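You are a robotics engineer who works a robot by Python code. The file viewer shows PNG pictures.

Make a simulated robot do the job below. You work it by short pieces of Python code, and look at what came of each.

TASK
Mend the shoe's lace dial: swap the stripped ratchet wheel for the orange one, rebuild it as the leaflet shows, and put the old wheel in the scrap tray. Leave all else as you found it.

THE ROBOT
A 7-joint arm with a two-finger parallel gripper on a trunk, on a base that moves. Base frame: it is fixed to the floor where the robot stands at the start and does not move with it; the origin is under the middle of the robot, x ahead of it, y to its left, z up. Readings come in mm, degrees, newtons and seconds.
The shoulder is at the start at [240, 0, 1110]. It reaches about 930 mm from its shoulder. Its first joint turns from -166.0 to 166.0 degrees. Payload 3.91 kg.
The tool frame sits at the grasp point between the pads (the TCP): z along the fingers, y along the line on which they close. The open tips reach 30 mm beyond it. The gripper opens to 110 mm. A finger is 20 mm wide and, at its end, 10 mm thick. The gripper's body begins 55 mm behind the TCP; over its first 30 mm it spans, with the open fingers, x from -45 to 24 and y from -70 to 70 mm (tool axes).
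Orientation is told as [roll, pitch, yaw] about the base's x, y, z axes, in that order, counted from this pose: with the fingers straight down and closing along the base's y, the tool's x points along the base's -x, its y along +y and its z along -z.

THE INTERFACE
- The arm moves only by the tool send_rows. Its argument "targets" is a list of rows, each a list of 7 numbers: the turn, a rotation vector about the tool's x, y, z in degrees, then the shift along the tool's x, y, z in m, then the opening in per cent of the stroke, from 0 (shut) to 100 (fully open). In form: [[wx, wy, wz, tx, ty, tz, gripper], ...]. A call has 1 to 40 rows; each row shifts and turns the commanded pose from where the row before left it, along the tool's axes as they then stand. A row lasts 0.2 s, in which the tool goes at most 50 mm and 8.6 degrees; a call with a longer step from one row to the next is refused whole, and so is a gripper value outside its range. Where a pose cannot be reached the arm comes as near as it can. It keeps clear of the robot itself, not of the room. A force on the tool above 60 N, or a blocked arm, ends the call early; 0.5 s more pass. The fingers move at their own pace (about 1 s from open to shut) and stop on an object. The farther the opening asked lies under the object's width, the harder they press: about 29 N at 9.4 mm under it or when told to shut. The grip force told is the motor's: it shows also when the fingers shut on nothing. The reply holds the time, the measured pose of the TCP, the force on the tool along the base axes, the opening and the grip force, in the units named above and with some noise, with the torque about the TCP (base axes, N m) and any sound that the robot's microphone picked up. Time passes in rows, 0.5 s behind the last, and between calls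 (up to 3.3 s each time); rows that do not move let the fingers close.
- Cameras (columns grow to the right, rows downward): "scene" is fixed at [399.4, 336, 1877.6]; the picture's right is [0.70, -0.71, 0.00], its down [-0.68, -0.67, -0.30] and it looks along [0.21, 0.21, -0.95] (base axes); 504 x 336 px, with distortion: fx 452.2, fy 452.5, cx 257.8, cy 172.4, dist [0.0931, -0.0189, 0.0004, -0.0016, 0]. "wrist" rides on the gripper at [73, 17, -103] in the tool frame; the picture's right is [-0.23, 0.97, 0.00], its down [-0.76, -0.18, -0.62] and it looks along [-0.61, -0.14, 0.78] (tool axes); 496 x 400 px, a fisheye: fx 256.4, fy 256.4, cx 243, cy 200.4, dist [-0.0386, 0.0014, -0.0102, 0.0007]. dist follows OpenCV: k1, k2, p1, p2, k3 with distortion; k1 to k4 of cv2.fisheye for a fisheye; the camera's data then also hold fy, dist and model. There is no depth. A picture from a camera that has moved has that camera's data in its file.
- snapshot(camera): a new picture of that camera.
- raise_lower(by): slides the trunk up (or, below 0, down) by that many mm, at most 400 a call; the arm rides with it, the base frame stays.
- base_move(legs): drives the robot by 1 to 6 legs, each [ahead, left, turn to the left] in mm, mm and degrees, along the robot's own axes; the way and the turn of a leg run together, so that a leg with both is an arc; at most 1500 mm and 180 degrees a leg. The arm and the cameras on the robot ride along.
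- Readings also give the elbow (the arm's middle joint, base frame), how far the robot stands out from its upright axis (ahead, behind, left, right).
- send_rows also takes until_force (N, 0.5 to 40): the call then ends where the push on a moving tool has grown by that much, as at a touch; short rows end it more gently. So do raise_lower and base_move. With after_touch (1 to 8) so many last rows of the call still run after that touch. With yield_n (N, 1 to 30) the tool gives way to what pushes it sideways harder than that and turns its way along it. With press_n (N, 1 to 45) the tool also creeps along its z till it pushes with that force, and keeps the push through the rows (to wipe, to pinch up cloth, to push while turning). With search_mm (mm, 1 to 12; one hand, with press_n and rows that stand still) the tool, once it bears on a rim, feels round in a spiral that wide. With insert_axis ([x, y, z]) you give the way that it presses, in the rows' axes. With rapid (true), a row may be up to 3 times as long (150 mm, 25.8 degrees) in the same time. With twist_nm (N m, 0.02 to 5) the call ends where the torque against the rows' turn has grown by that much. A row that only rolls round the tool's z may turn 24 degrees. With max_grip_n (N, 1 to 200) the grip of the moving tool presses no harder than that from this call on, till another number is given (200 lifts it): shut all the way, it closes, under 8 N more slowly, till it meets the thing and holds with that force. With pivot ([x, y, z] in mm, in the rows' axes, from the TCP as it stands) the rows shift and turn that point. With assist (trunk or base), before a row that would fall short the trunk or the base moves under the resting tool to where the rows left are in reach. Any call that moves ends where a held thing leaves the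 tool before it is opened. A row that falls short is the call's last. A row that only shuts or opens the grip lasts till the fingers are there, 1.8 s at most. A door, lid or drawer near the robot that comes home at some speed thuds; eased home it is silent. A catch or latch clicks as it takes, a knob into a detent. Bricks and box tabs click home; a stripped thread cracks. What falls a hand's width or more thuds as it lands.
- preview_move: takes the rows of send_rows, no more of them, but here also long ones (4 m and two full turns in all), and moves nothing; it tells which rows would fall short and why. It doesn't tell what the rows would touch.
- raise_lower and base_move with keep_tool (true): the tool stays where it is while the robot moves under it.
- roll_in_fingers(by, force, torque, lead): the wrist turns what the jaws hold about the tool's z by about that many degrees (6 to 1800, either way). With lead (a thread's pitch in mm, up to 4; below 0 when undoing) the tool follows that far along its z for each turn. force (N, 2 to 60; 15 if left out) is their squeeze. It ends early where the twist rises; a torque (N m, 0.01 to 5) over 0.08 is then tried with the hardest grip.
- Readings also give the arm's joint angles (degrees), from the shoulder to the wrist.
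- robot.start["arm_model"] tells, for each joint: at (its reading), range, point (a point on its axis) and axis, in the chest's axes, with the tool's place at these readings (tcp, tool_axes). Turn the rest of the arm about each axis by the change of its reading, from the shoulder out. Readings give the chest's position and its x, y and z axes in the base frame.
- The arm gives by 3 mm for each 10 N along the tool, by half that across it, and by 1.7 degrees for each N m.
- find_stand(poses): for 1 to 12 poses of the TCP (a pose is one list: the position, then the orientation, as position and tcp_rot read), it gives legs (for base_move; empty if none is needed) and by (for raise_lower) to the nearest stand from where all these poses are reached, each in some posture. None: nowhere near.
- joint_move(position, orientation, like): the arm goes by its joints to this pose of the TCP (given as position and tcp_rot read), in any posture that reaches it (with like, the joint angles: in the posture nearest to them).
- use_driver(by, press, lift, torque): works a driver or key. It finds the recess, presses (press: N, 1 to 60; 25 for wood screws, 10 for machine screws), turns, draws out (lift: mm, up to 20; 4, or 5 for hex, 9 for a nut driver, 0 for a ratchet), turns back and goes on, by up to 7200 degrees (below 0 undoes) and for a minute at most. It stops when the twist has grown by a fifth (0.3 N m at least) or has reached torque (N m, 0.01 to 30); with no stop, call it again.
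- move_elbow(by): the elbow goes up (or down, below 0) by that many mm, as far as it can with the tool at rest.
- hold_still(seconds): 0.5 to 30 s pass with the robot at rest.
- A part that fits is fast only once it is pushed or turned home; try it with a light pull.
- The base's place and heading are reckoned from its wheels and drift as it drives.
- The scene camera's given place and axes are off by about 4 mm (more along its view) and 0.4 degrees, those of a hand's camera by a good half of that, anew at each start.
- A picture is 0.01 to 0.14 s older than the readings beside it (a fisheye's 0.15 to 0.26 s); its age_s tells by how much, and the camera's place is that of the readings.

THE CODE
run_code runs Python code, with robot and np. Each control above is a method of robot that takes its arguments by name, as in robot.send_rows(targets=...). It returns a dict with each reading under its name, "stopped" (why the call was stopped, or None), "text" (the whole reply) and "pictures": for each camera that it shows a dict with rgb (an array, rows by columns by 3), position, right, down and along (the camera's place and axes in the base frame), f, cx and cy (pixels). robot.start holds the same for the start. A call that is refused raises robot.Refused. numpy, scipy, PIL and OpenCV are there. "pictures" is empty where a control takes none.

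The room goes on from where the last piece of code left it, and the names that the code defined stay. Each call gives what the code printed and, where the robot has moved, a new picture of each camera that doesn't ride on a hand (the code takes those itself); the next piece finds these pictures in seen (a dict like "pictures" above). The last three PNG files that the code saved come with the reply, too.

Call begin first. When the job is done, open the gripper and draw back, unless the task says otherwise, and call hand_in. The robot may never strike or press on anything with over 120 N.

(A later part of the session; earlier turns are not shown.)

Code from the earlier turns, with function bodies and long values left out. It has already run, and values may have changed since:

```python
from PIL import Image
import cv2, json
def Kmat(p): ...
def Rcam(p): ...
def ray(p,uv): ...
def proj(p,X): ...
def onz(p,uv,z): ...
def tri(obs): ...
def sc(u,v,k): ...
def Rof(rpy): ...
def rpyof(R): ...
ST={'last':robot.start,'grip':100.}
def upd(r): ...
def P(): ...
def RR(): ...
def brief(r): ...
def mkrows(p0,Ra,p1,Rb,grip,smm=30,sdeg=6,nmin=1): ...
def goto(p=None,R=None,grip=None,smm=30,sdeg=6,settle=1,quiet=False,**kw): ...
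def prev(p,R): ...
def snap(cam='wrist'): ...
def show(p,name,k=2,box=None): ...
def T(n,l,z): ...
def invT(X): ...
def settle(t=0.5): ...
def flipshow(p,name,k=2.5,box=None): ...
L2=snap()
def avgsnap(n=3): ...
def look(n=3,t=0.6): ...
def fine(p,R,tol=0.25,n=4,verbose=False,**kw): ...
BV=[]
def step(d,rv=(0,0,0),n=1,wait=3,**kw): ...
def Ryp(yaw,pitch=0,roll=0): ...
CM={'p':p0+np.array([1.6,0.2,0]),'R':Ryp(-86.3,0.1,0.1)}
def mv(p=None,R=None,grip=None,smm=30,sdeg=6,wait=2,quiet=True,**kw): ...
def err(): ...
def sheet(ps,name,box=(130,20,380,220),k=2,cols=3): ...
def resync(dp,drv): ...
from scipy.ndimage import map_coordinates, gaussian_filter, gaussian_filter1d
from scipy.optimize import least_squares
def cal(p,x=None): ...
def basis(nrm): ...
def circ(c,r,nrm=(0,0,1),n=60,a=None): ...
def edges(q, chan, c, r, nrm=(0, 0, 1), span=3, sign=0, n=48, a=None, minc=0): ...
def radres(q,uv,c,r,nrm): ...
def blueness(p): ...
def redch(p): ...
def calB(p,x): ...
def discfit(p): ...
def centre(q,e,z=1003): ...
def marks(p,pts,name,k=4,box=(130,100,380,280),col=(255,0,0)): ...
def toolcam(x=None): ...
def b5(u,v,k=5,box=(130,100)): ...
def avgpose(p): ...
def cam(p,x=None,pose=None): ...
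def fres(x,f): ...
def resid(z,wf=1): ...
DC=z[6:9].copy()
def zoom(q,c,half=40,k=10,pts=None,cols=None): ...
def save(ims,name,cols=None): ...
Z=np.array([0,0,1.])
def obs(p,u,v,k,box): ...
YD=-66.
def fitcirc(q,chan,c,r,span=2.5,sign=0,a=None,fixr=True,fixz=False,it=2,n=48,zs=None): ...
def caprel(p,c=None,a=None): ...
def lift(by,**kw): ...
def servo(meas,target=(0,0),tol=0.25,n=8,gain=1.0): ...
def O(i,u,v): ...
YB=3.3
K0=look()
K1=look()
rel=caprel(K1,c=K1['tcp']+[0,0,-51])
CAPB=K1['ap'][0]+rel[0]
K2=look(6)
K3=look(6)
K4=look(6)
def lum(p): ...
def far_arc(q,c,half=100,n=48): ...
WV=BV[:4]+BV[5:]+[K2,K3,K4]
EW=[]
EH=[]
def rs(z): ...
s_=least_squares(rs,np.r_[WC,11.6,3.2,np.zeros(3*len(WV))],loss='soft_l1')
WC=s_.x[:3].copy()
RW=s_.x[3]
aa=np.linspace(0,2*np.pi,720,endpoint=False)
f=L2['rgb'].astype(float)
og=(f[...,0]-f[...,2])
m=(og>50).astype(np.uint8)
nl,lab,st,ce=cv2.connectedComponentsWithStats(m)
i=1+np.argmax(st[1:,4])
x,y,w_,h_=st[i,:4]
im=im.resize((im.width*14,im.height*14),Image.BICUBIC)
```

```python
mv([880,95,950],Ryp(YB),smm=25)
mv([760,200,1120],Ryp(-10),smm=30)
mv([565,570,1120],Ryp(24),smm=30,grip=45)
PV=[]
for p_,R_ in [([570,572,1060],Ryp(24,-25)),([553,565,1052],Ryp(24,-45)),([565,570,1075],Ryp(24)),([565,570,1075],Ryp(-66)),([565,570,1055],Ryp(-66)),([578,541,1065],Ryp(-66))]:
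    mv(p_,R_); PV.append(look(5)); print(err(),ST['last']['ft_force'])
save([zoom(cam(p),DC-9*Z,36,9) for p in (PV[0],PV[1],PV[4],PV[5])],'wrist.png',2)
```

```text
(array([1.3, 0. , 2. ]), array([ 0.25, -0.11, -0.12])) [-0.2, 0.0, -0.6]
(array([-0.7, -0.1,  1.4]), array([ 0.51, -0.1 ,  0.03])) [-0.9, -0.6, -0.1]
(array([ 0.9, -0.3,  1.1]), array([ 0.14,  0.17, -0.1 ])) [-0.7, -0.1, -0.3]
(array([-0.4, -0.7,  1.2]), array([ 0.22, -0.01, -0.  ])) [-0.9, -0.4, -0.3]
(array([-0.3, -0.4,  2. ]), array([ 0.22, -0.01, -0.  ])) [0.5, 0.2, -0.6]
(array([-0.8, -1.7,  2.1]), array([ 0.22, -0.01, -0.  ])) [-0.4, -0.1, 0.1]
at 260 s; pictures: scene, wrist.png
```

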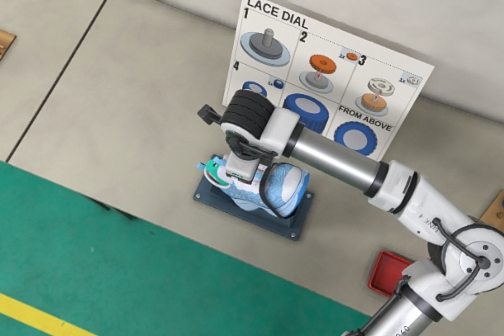

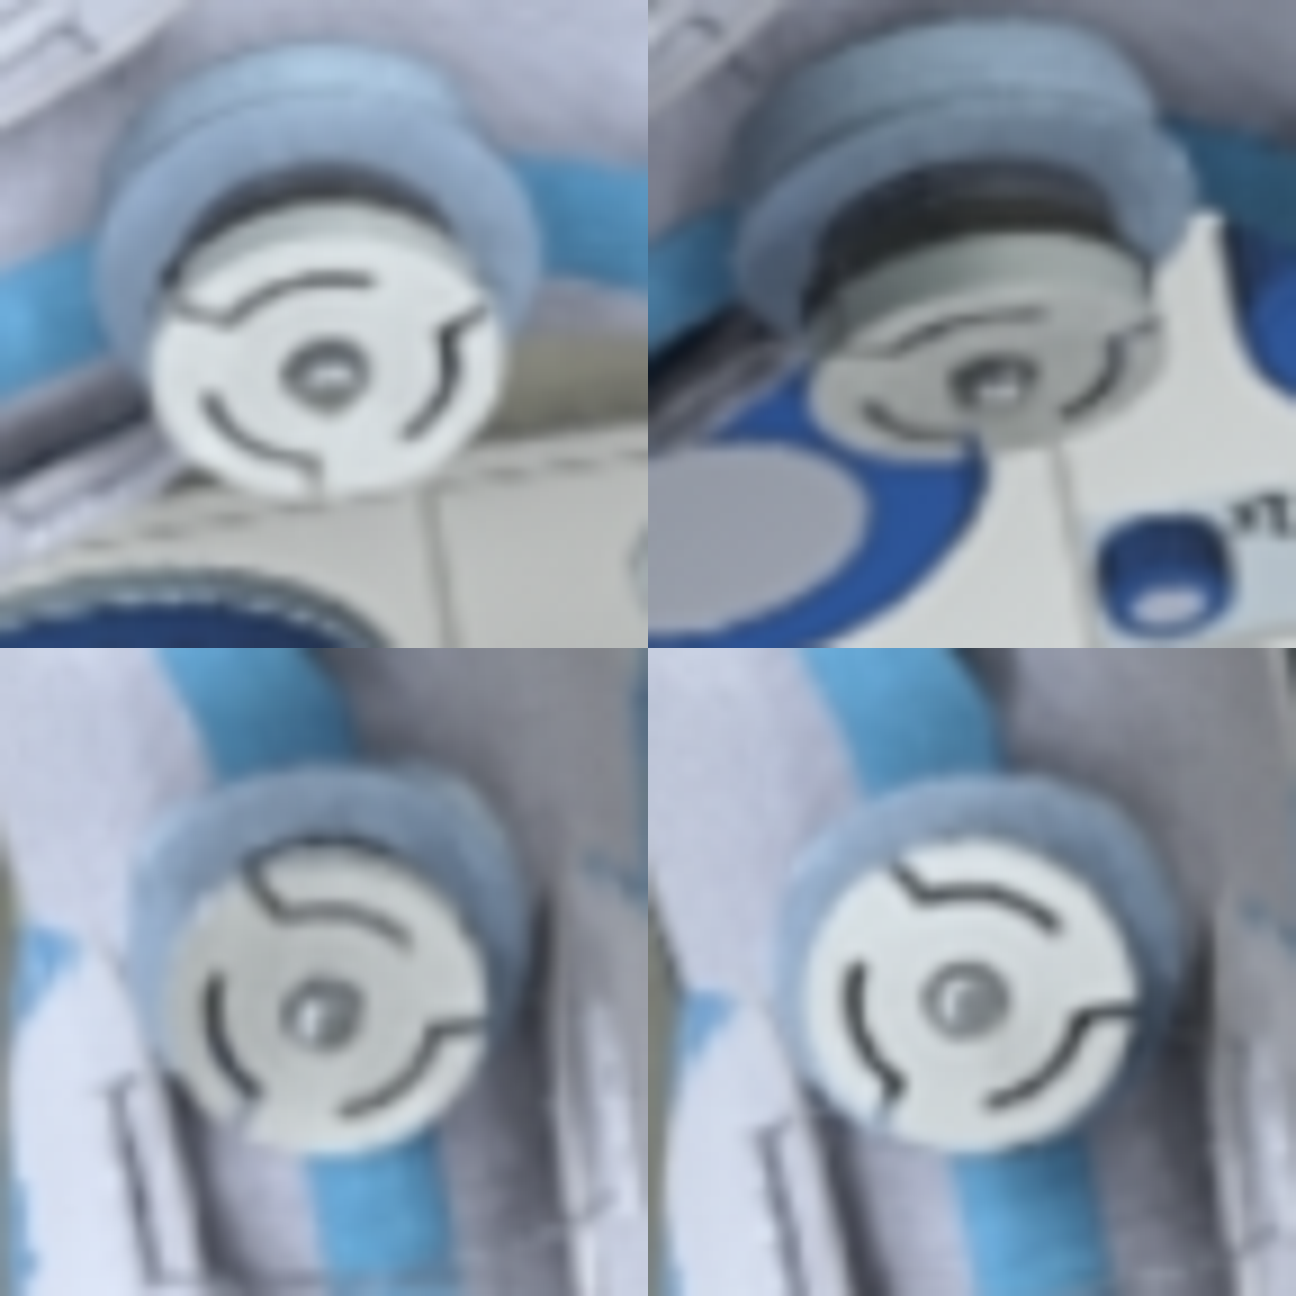

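```python
def yel(p):
    f=p['rgb'].astype(float); return (f[...,0]+f[...,1])/2-f[...,2]
PC=np.array([DC[0],DC[1],1001.5])
EH=[];EP=[]
for p in PV:
    q=cam(p)
    c2,r2,res2,n2=fitcirc(q,lum(p),PC,3.1,span=2.0,sign=1,fixr=False,fixz=True,it=3)
    EH.append(edges(q,lum(p),c2,r2,span=1.0,sign=1,n=24))
    c,rr,res,n=fitcirc(q,yel(p),c2,11.8,span=1.5,sign=-1,a=far_arc(q,PC,110),fixr=False,fixz=True)
    EP.append(edges(q,yel(p),c,rr,span=1.2,sign=-1,a=far_arc(q,c,100)))
    print(c,round(rr,2),round(res,2),c2,round(r2,2),round(res2,2))
def rs(z):
    dp=z[5:].reshape(-1,3); o=[]
    for i,(p,e,h,d) in enumerate(zip(PV,EP,EH,dp)):
        q=cam(p,pose=(p['ap'][0]+d,p['ap'][1])); o+= [radres(q,e,z[:3],z[3],Z)/.5*(i!=1),radres(q,h,z[:3],z[4],Z)/.5]
    return np.concatenate(o+[dp.ravel()/.5,(z[:2]-DC[:2])/0.2])
s_=least_squares(rs,np.r_[PC,11.8,3.1,np.zeros(3*len(PV))],loss='soft_l1'); print(s_.x[:5],s_.x[5:].reshape(-1,3)); PC=s_.x[:3].copy(); RP=s_.x[3]
qs=[cam(p,pose=(p['ap'][0]+d,p['ap'][1])) for p,d in zip(PV,s_.x[5:].reshape(-1,3))]
def at(z_): return np.array([PC[0],PC[1],z_])
pts=[circ(PC,RP),circ(PC-4.2*Z,RP),circ(PC-8.4*Z,11.5),circ(at(988.8),16.2),circ(PC,3.1,n=16)]
save([zoom(q,DC-9*Z,34,11,pts) for q in (qs[0],qs[1],qs[4],qs[5])],'wrist.png',2)
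```

```text
[ 566.29  570.53 1001.5 ] 12.35 0.49 [ 565.06  570.03 1001.5 ] 3.14 0.11
[ 563.39  570.46 1001.5 ] 12.57 0.24 [ 563.88  570.21 1001.5 ] 3.11 0.16
[ 564.21  569.65 1001.5 ] 12.05 0.22 [ 564.47  569.93 1001.5 ] 2.98 0.07
[ 564.79  571.12 1001.5 ] 12.02 0.18 [ 564.42  570.98 1001.5 ] 2.99 0.12
[ 564.71  569.4  1001.5 ] 11.95 0.29 [ 564.35  569.24 1001.5 ] 3.12 0.09
[ 564.17  569.95 1001.5 ] 12.1 0.32 [ 563.79  569.59 1001.5 ] 3.18 0.1
[ 564.59  570.2  1001.12   12.03    3.11] [[ 1.32  0.44 -3.59]
 [ 0.07 -0.19 -0.08]
 [-0.04  0.39  0.22]
 [-0.09 -0.53  0.45]
 [-0.    1.04  0.22]
 [ 0.49  0.55 -0.17]]
at 260 s; pictures: wrist.png
```

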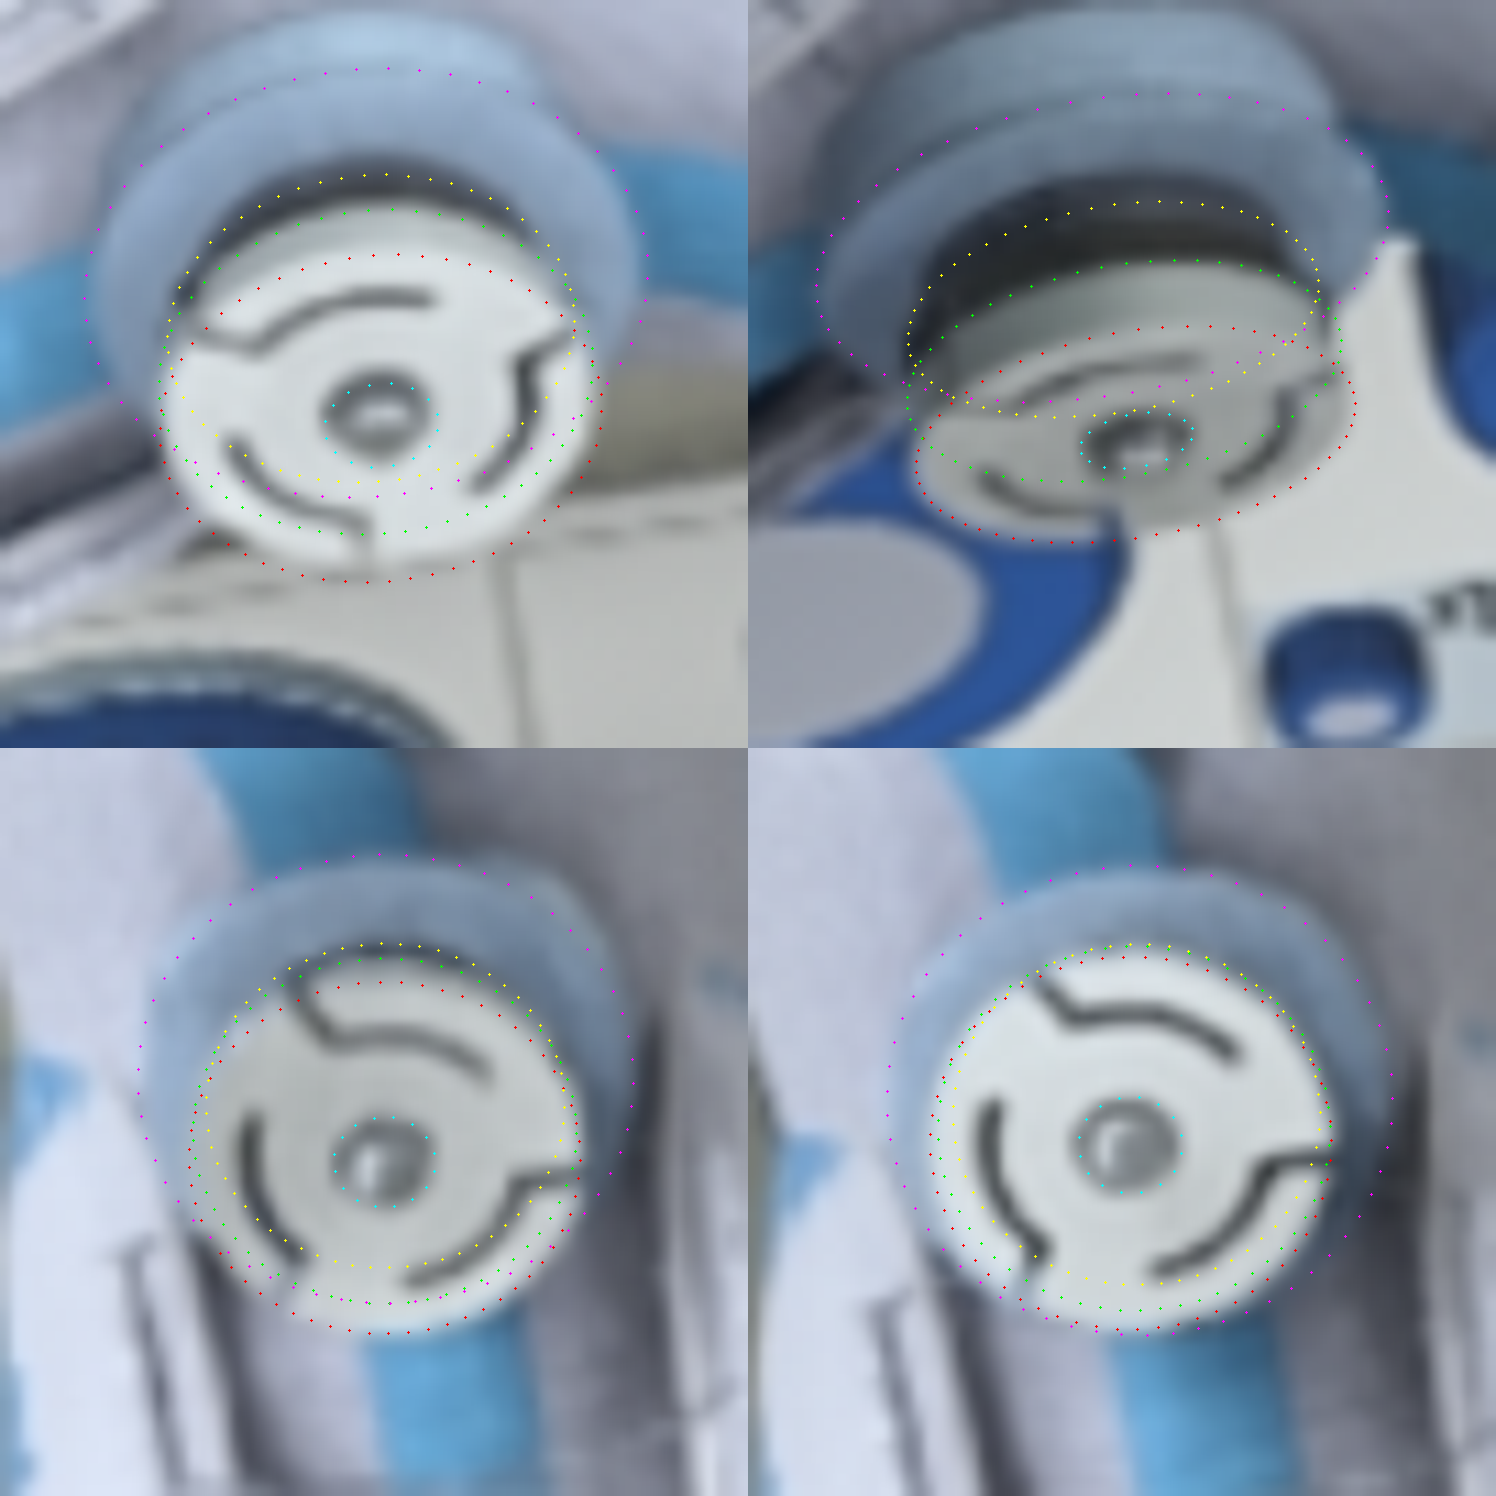

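```python
resync([-0.1,-0.5,1.5],[0.22,0,0])
def servo(meas,target=(0,0),tol=0.3,n=14,nimg=3):
    W=[]
    for i in range(n):
        p=look(nimg); rel,res,ne=meas(p); e=rel[:2]-np.array(target)
        print('  rel',rel,'res %.2f'%res,ne)
        if np.linalg.norm(e)<tol+0.015*i or i==n-1: return p,rel
        if np.linalg.norm(e)>6: raise RuntimeError('far')
        W.append(CM['p'][:2]+e); goal=np.r_[np.mean(W,0),CM['p'][2]]
        if np.linalg.norm(goal-CM['p'])<0.8:
            mv(goal+[0,0,2],wait=1)
        mv(goal,wait=2)
def pawlrel(p,c=None):
    q=cam(p); c=PC if c is None else c
    c2,r2,res2,n2=fitcirc(q,lum(p),c,3.1,span=2.0,sign=1,fixr=False,fixz=True,it=3,n=32)
    return c2-p['ap'][0],res2,round(r2,2)
mv([PC[0],PC[1],1041],Ryp(YD),grip=32,wait=4)
p,rel=servo(pawlrel); H0=p
mv(grip=14,wait=5)
r=lift(-6); brief(r); p=look(); print(pawlrel(p))
r=lift(-7,until_force=2); brief(r); r=settle(1.0); brief(r)
H1=look(); print(pawlrel(H1),H1['ap'][0])
save([zoom(cam(t),PC,36,10,[circ(PC,3.1,n=16)]) for t in (H0,H1)],'wrist.png')
```

```text
rel [ -0.89   3.07 -38.42] res 0.14 3.2
  rel [  0.59  -1.02 -37.9 ] res 0.16 3.21
  rel [  0.5   -1.17 -39.56] res 0.13 3.16
  rel [ -0.02  -2.55 -40.3 ] res 0.11 3.29
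  rel [  0.4   -0.79 -38.72] res 0.16 3.14
  rel [ -0.24  -0.11 -39.03] res 0.19 3.27
t 272.9 pos [565.3, 570.4, 1033.8] rot [0.0, 0.0, -66.1] F [0.6, 0.2, -0.2] M [0.0, 0.02, -0.01] open 14.9 ff 0.0 stop None
(array([  0.03,   0.13, -32.4 ]), 0.19089684046915292, np.float64(3.14))
t 274.5 pos [564.6, 569.5, 1031.2] rot [0.0, 0.0, -66.1] F [0.6, -0.9, 0.5] M [0.02, -0.01, 0.02] open 14.9 ff 0.0 stop the force on the tool changed by as much as was asked; the commanded pose is now the measured one
    ['stopped: the force on the tool changed by as much as was asked; the commanded pose is now the measured one']
t 275.5 pos [564.6, 569.4, 1031.3] rot [0.0, 0.0, -66.1] F [0.0, -0.1, 0.6] M [0.0, 0.02, -0.02] open 14.9 ff 0.1 stop None
    ['mean force: [-0.07, 0.08, 0.88]']
(array([ -1.12,  -0.78, -30.09]), 0.2505252708393534, np.float64(3.01)) [ 564.68  570.03 1031.22]
at 276 s; pictures: scene, wrist.png
```

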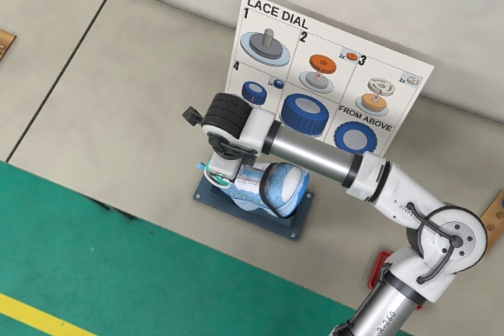

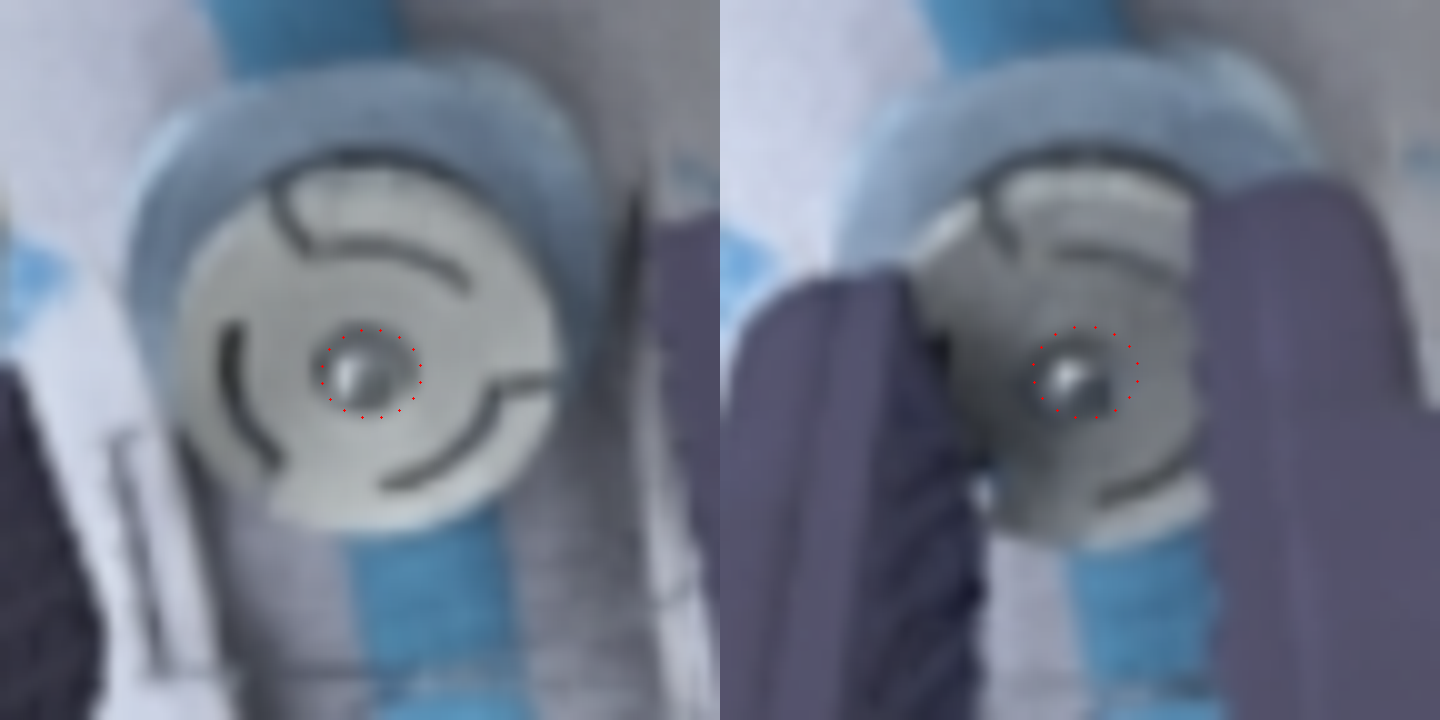

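```python
CM['p']=np.array([564.9,570.1,1031.0]); CM['R']=Ryp(YD)
lift(2.5); mv(grip=32,wait=6)
p=look(); print(pawlrel(p))
r=lift(-5.9,until_force=3); brief(r)
H2=look(5); print(pawlrel(H2),H2['ap'][0])
save([zoom(cam(t),PC,45,8,[circ(PC,3.1,n=16)]) for t in (p,H2)],'wrist.png')
```

```text
(array([ -0.68,  -0.37, -32.42]), 0.144004205057991, np.float64(3.09))
t 280.6 pos [565.8, 569.9, 1028.2] rot [0.0, 0.0, -66.1] F [0.0, -1.1, 0.5] M [-0.04, -0.01, -0.01] open 35.0 ff 0.0 stop None
(array([ -0.54,  -0.56, -26.94]), 0.13829247253355947, np.float64(3.21)) [ 565.35  570.12 1028.06]
at 281 s; pictures: scene, wrist.png
```

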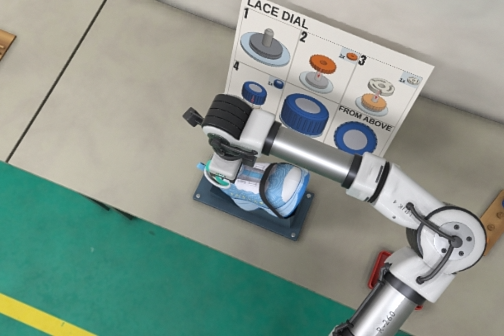

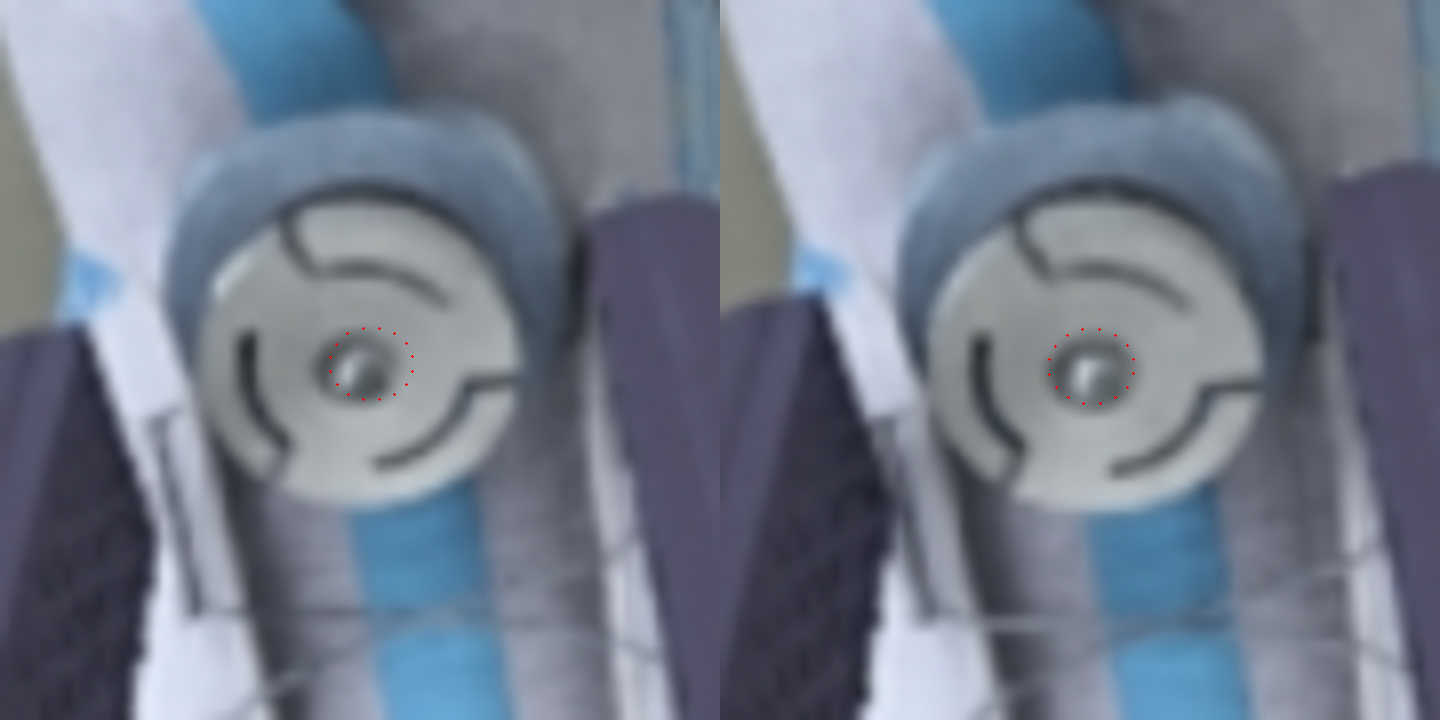

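```python
r=mv(grip=0,wait=10,quiet=False,max_grip_n=12); r=settle(1); brief(r)
H3=look(5); print(pawlrel(H3))
r=lift(2,until_force=5); brief(r); r=settle(); brief(r)
H4=look(5)
save([zoom(cam(t),t['ap'][0]-[0,0,27],45,8) for t in (H3,H4)],'wrist.png')
```

```text
t 284.6 pos [565.8, 570.0, 1028.1] rot [0.0, 0.0, -66.1] F [0.1, -0.2, -0.3] M [-0.01, -0.02, 0.02] open 22.3 ff 9.1 stop None
    ['mean force: [-0.18, -0.01, -0.11]', "joints allow a turn about the tool's z of: [180.0, -170.0]"]
t 285.6 pos [565.8, 570.0, 1028.1] rot [0.0, 0.0, -66.1] F [-0.3, 0.7, -0.1] M [0.02, 0.03, 0.0] open 22.3 ff 9.9 stop None
    ['mean force: [-0.18, -0.09, -0.19]']
(array([ -0.05,  -0.33, -26.99]), 0.1655782571958087, np.float64(3.22))
t 286.9 pos [565.4, 569.7, 1029.7] rot [0.0, 0.0, -66.1] F [0.0, -0.8, 0.1] M [0.0, 0.01, 0.03] open 22.3 ff 10.5 stop None
t 287.4 pos [565.5, 569.7, 1029.6] rot [0.0, 0.0, -66.1] F [-0.1, 0.0, -0.8] M [-0.04, -0.03, 0.03] open 22.3 ff 10.1 stop None
    ['mean force: [-0.34, 0.12, 0.0]']
at 288 s; pictures: scene, wrist.png
```

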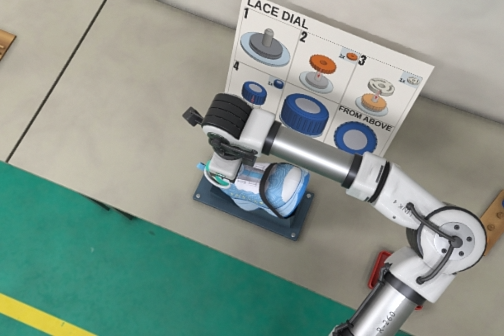

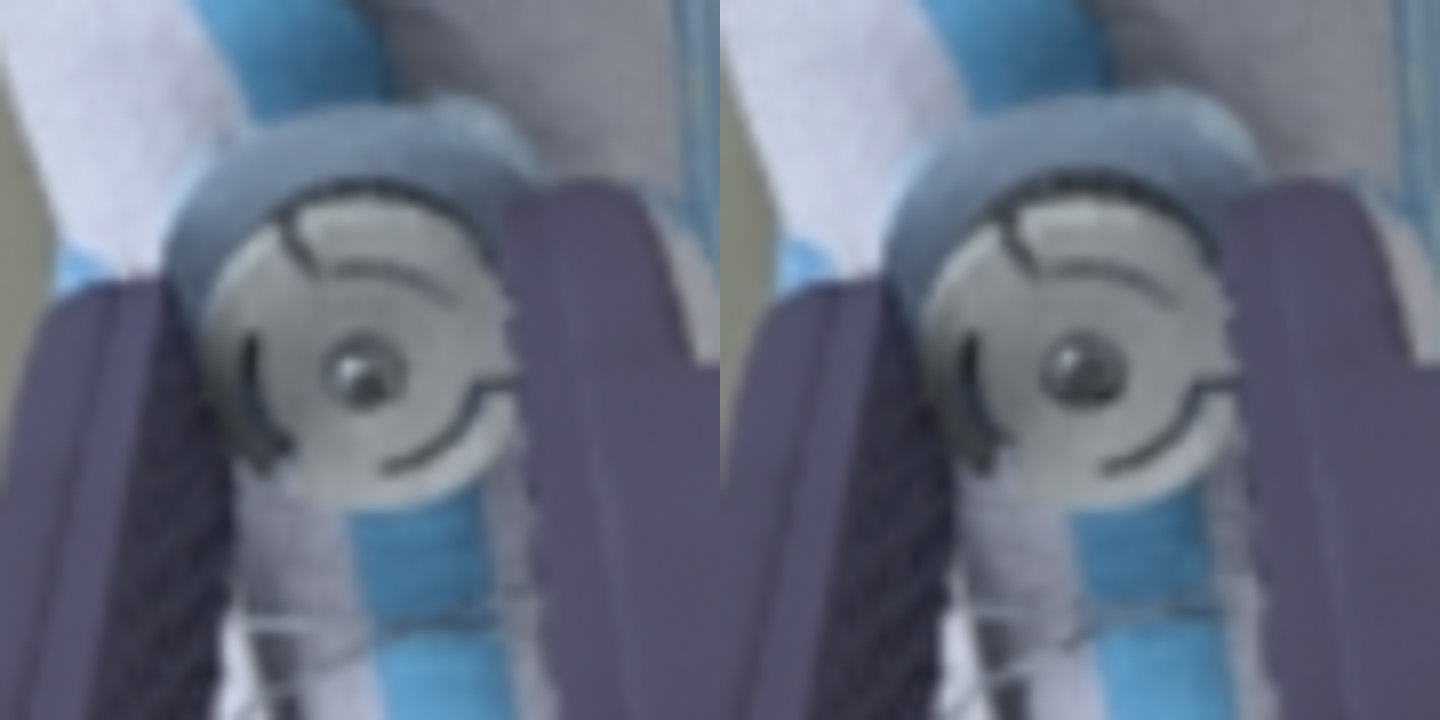

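```python
UP=[H3,H4]
for by in (6,12,15,20):
    r=lift(by,until_force=5); brief(r); UP.append(look(5))
print(r['trunk travel left (down, up)'])
save([np.array(Image.fromarray(p['rgb']).crop((190,90,300,210)).resize((660,720),Image.BICUBIC)) for p in UP[2:]],'wrist.png',2)
```

```text
t 289.0 pos [564.5, 570.9, 1035.2] rot [0.0, 0.0, -66.1] F [-0.1, -0.3, -0.1] M [-0.03, 0.01, 0.0] open 22.3 ff 9.5 stop None
t 290.8 pos [564.4, 570.0, 1048.4] rot [0.0, 0.0, -66.1] F [0.8, 1.2, 0.2] M [0.0, 0.01, 0.01] open 22.3 ff 9.7 stop None
t 292.9 pos [563.7, 569.9, 1062.3] rot [0.0, 0.0, -66.1] F [-0.4, 0.1, -0.6] M [0.03, 0.01, 0.0] open 22.3 ff 9.6 stop None
t 295.2 pos [564.5, 570.5, 1082.0] rot [0.0, 0.0, -66.1] F [0.2, -0.3, 0.2] M [-0.03, 0.0, -0.03] open 22.3 ff 9.9 stop None
[-659.0, 23.0]
at 296 s; pictures: scene, wrist.png
```

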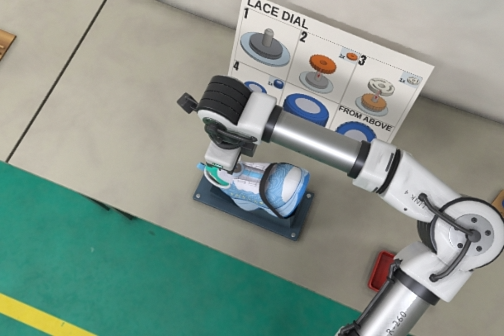

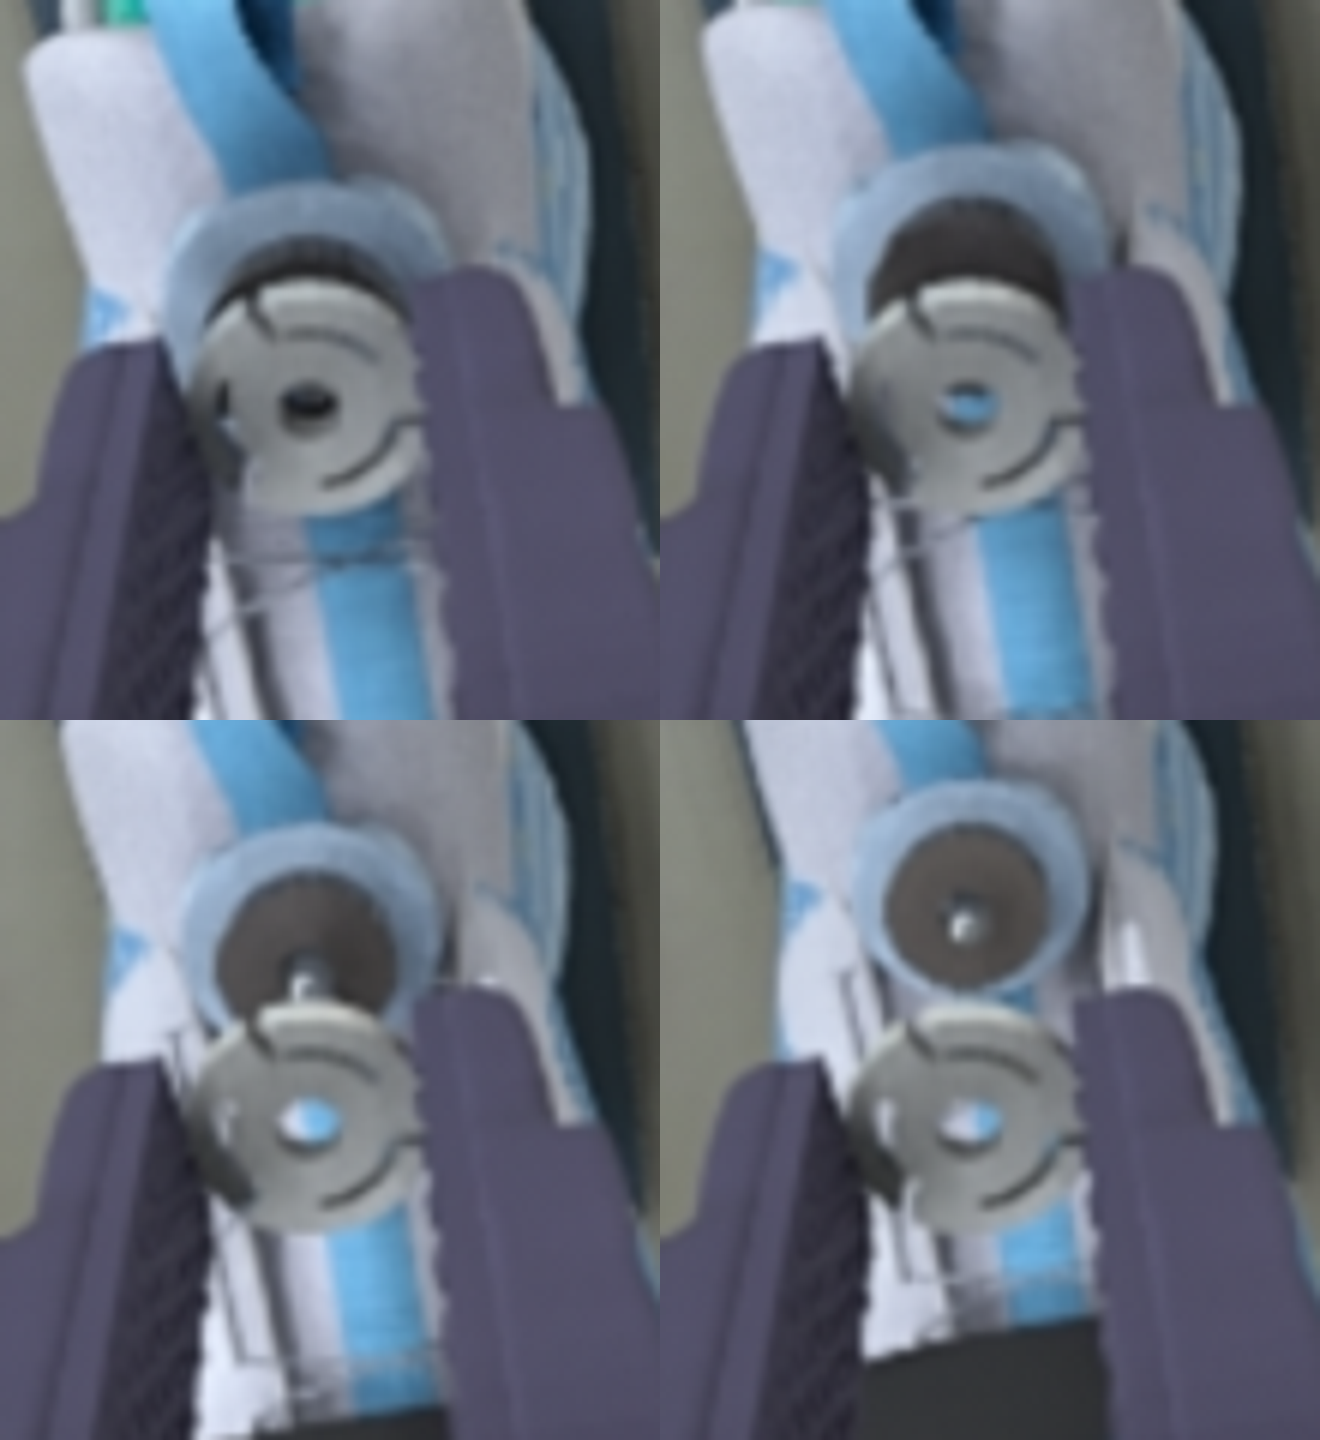

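```python
def heldrel(p,chan,r,zt,sign,span=1.5,a=None):
    q=cam(p); c=p['ap'][0]+p['ap'][1]@np.array([0,0,zt]) if 'ap' in p else None
    c2,r2,res,n=fitcirc(q,chan,c,r,span=span,sign=sign,fixr=False,fixz=True,it=3,n=32,a=a)
    return p['ap'][1].T@(c2-p['ap'][0]),round(r2,2),round(res,2)
for p in UP[:3]: cam(p); print(heldrel(p,lum(p),3.1,26.6,1))
mv([565,570,1120],Ryp(YD),smm=20)
mv([760,200,1120],Ryp(-30),smm=25)
mv([908.3,93.4,930],Ryp(YB),smm=25)
r=settle(); print(err(),r['trunk travel left (down, up)'],r['opening'])
lift(-45); J0=look(5)
PEG=np.array([908.3,93.5,814.3])
pts=[circ(PEG,6.7,n=30),circ(PEG-7.6*Z,6.7,n=30),circ(PEG+4.7*Z,1.5,n=10)]
save([zoom(cam(p),PEG,20,12,pts) for p in (BV[0],BV[1],BV[3],BV[6],K2,K4)],'wrist.png',3)
show(J0,'wrist2.png',4,(130,0,380,250))
```

```text
(array([-0.09, -0.11, 26.6 ]), np.float64(3.21), 0.17)
(array([ 0.04, -0.13, 26.6 ]), np.float64(3.25), 0.09)
(array([-0.06, -0.13, 26.6 ]), np.float64(2.99), 0.13)
(array([-2.6, -1.4, -2.1]), array([0.1 , 0.01, 0.2 ])) [-659.0, 23.0] 22.3
at 306 s; pictures: scene, wrist.png, wrist2.png
```

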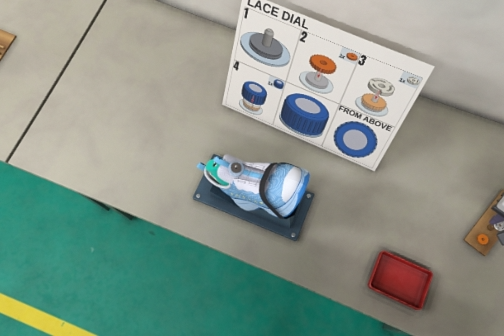

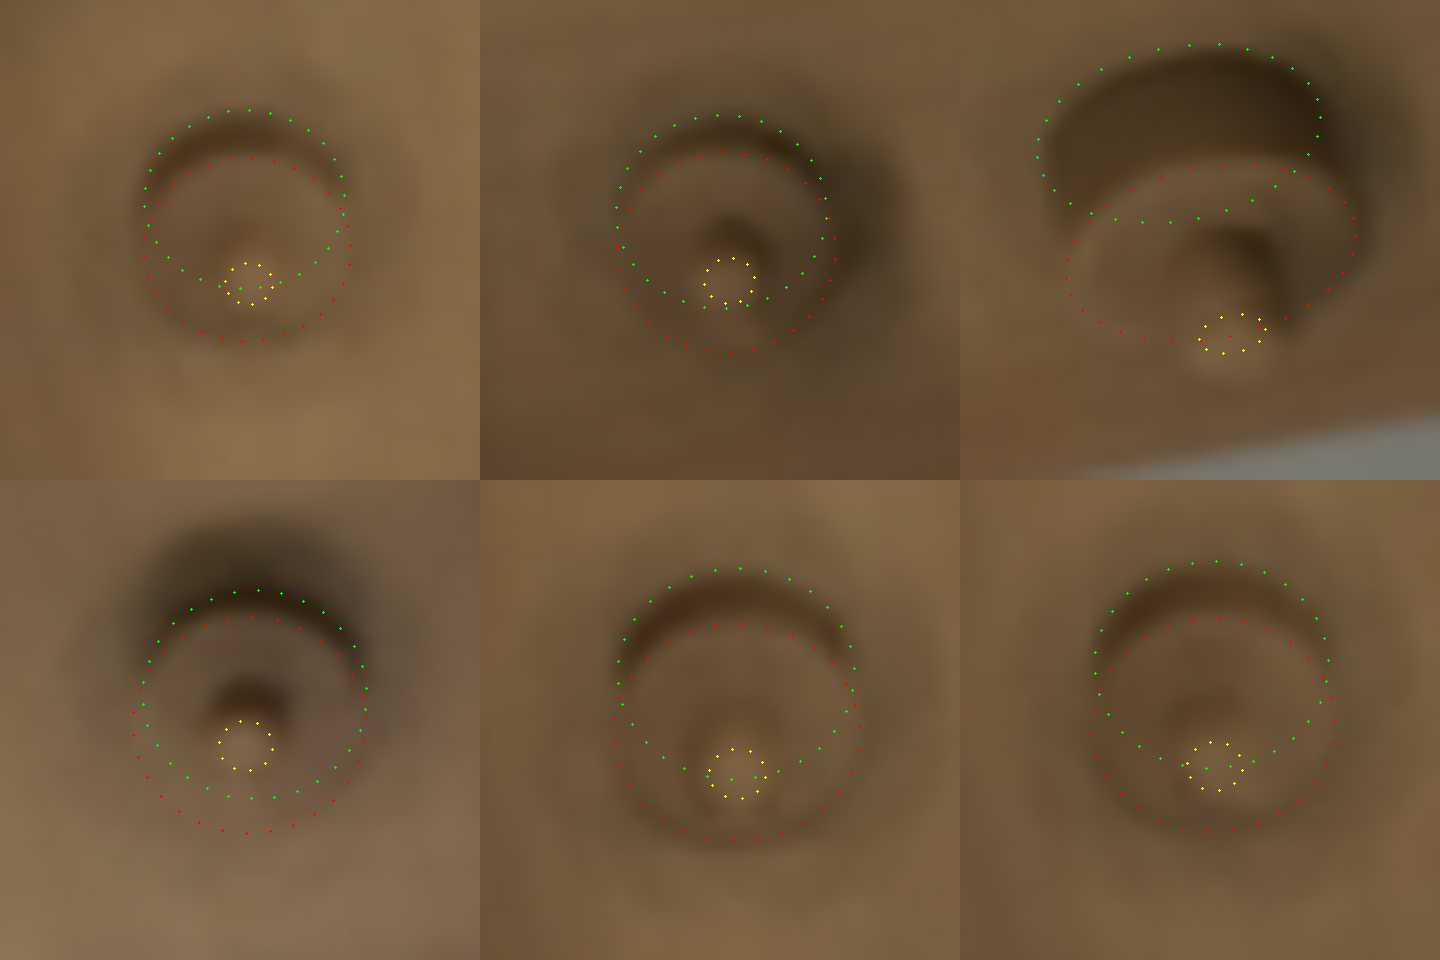

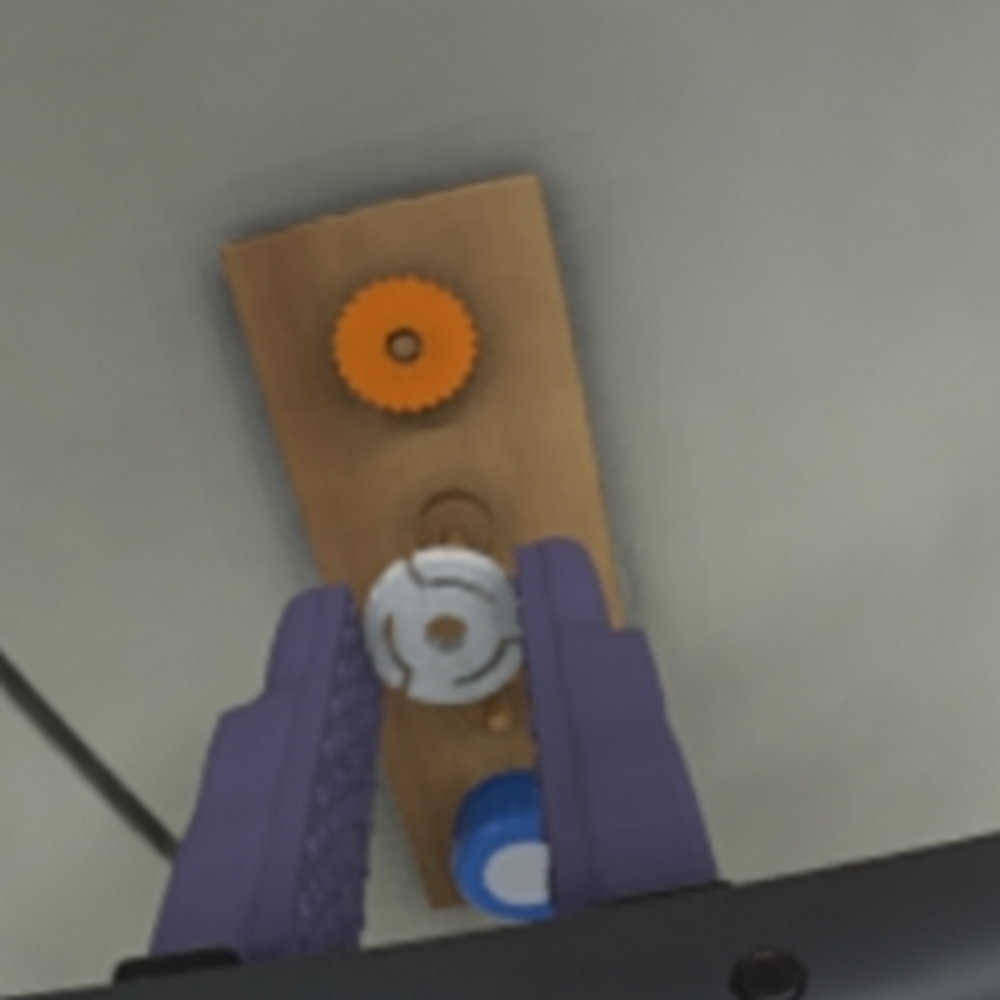

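```python
resync([-2,-1,-1.6],[0.1,0,0.1])
def wheelrel(p,c=None):
    q=cam(p); c=WC if c is None else c
    c1,rr,res,n=fitcirc(q,redch(p),c,11.5,span=3,sign=-1,a=far_arc(q,c,120),fixr=False,fixz=True)
    c2,r2,res2,n2=fitcirc(q,redch(p),c1,3.1,span=1.2,sign=1,fixr=False,fixz=True)
    return (c1+c2)/2-p['ap'][0],res2,(round(rr,2),round(r2,2),np.round(c1-c2,2)[:2])
def pegrel(p):
    rel,res,n=wheelrel(p); return rel+np.array([PEG[0]-WC[0],PEG[1]-WC[1],0]),res,n
mv([908.3,93.5,857],Ryp(YB),smm=10)
p,rel=servo(pegrel,target=(0.0,-0.12))
print(heldrel(p,yel(p),3.1,26.6,-1), heldrel(p,yel(p),12,26.6,1,a=np.radians(np.linspace(-50,50,30))))
J1=p
r=lift(-16,until_force=2); brief(r); r=settle(1); brief(r)
J2=look(5); print(pegrel(J2),J2['ap'][0])
save([zoom(cam(t),t['ap'][0]-[0,0,27],45,8) for t in (J1,J2)],'wrist.png')
```

```text
rel [  2.15  -0.61 -37.64] res 0.06 (np.float64(11.54), np.float64(3.13), array([-0.1 ,  0.06]))
  rel [  0.91   0.77 -37.27] res 0.08 (np.float64(11.59), np.float64(3.16), array([-0.13,  0.07]))
  rel [  0.05   0.06 -36.62] res 0.06 (np.float64(11.5), np.float64(3.14), array([-0.03,  0.03]))
(array([-0.31, -0.2 , 26.6 ]), np.float64(2.77), 0.89) (array([-0.69, -0.17, 26.6 ]), np.float64(11.65), 0.21)
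t 312.5 pos [908.4, 94.2, 845.2] rot [0.1, 0.0, 3.5] F [0.6, 0.2, 0.0] M [0.01, 0.0, -0.03] open 22.3 ff 9.4 stop the force on the tool changed by as much as was asked; the commanded pose is now the measured one
    ['stopped: the force on the tool changed by as much as was asked; the commanded pose is now the measured one']
t 313.5 pos [908.5, 94.1, 845.2] rot [0.1, 0.0, 3.5] F [0.5, 0.2, -0.6] M [-0.05, 0.0, -0.02] open 22.3 ff 10.2 stop None
    ['mean force: [-0.03, -0.07, 0.18]']
(array([ -0.02,   0.07, -26.55]), 0.049648042863190606, (np.float64(11.52), np.float64(3.17), array([-0.12,  0.12]))) [907.98  93.82 845.05]
at 314 s; pictures: scene, wrist.png
```

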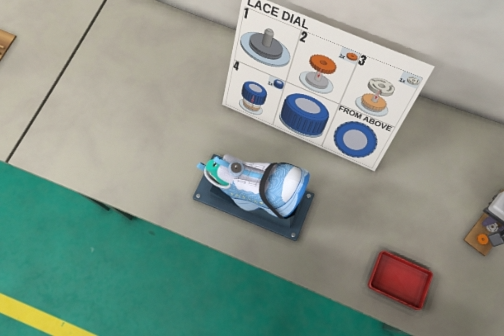

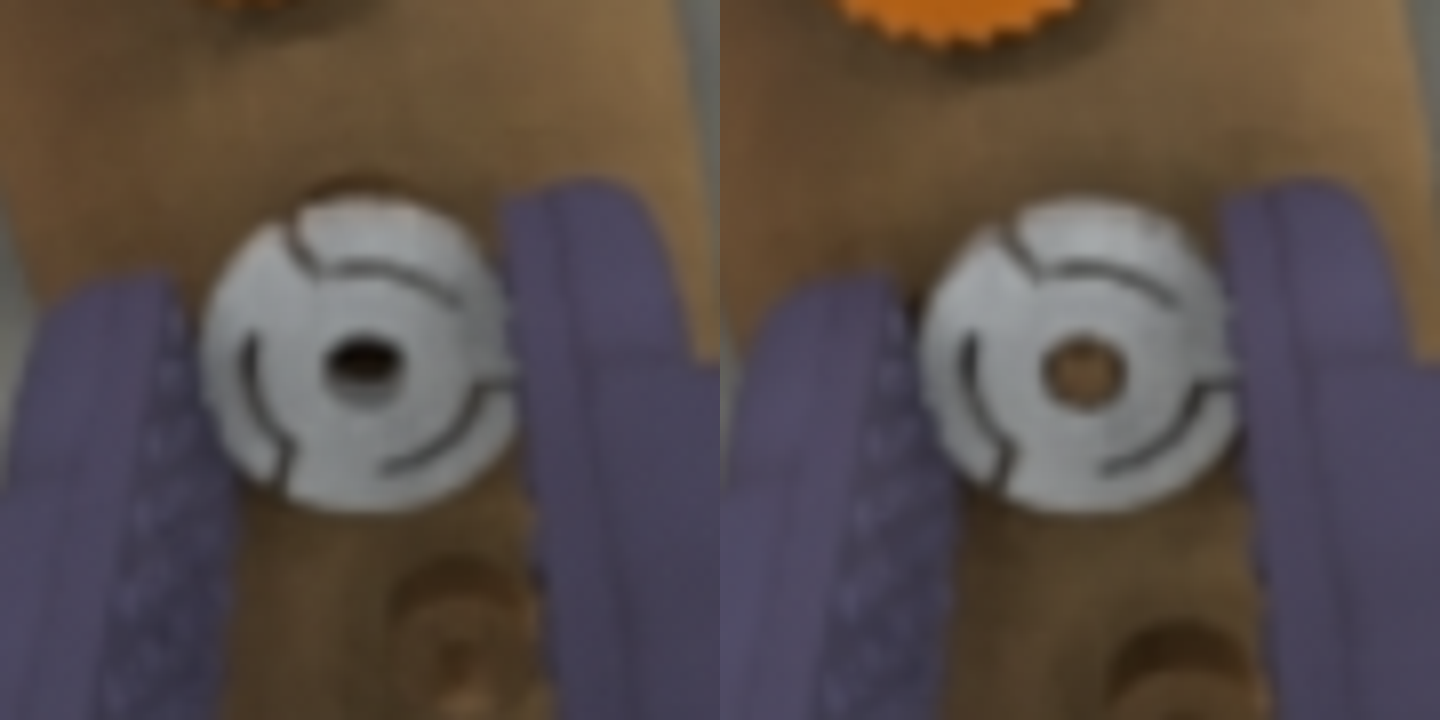

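```python
CM['p']=np.array([908.2,93.8,845.1]); CM['R']=Ryp(YB)
mv(grip=32,wait=7); J3=look(5)
lift(30); J4=look(5)
show(J4,'wrist2.png',4,(130,20,380,270))
mv([890,95,950],Ryp(YB),smm=25)
mv([760,200,1120],Ryp(-30),smm=30)
mv([565,570,1120],Ryp(YD),smm=30); settle(); print(err())
mv([565,570,1070],Ryp(YD),smm=20); settle(); print(err(),ST['last']['trunk travel left (down, up)'])
lift(-30); O0=look(5); print(err())
OC=np.array([PC[0],PC[1],996.9])
save([zoom(cam(O0),OC,36,12,[circ(OC,11.3),circ(OC,3.1,n=16),circ([PC[0],PC[1],988.8],16)])],'wrist.png')
```

```text
(array([ 1.5, -1.8,  2.3]), array([0.31, 0.03, 0.4 ]))
(array([0.4, 0.1, 2. ]), array([0.31, 0.03, 0.4 ])) [-635.0, 47.0]
(array([0.6, 0.7, 2.5]), array([0.31, 0.03, 0.4 ]))
at 329 s; pictures: scene, wrist2.png, wrist.png
```

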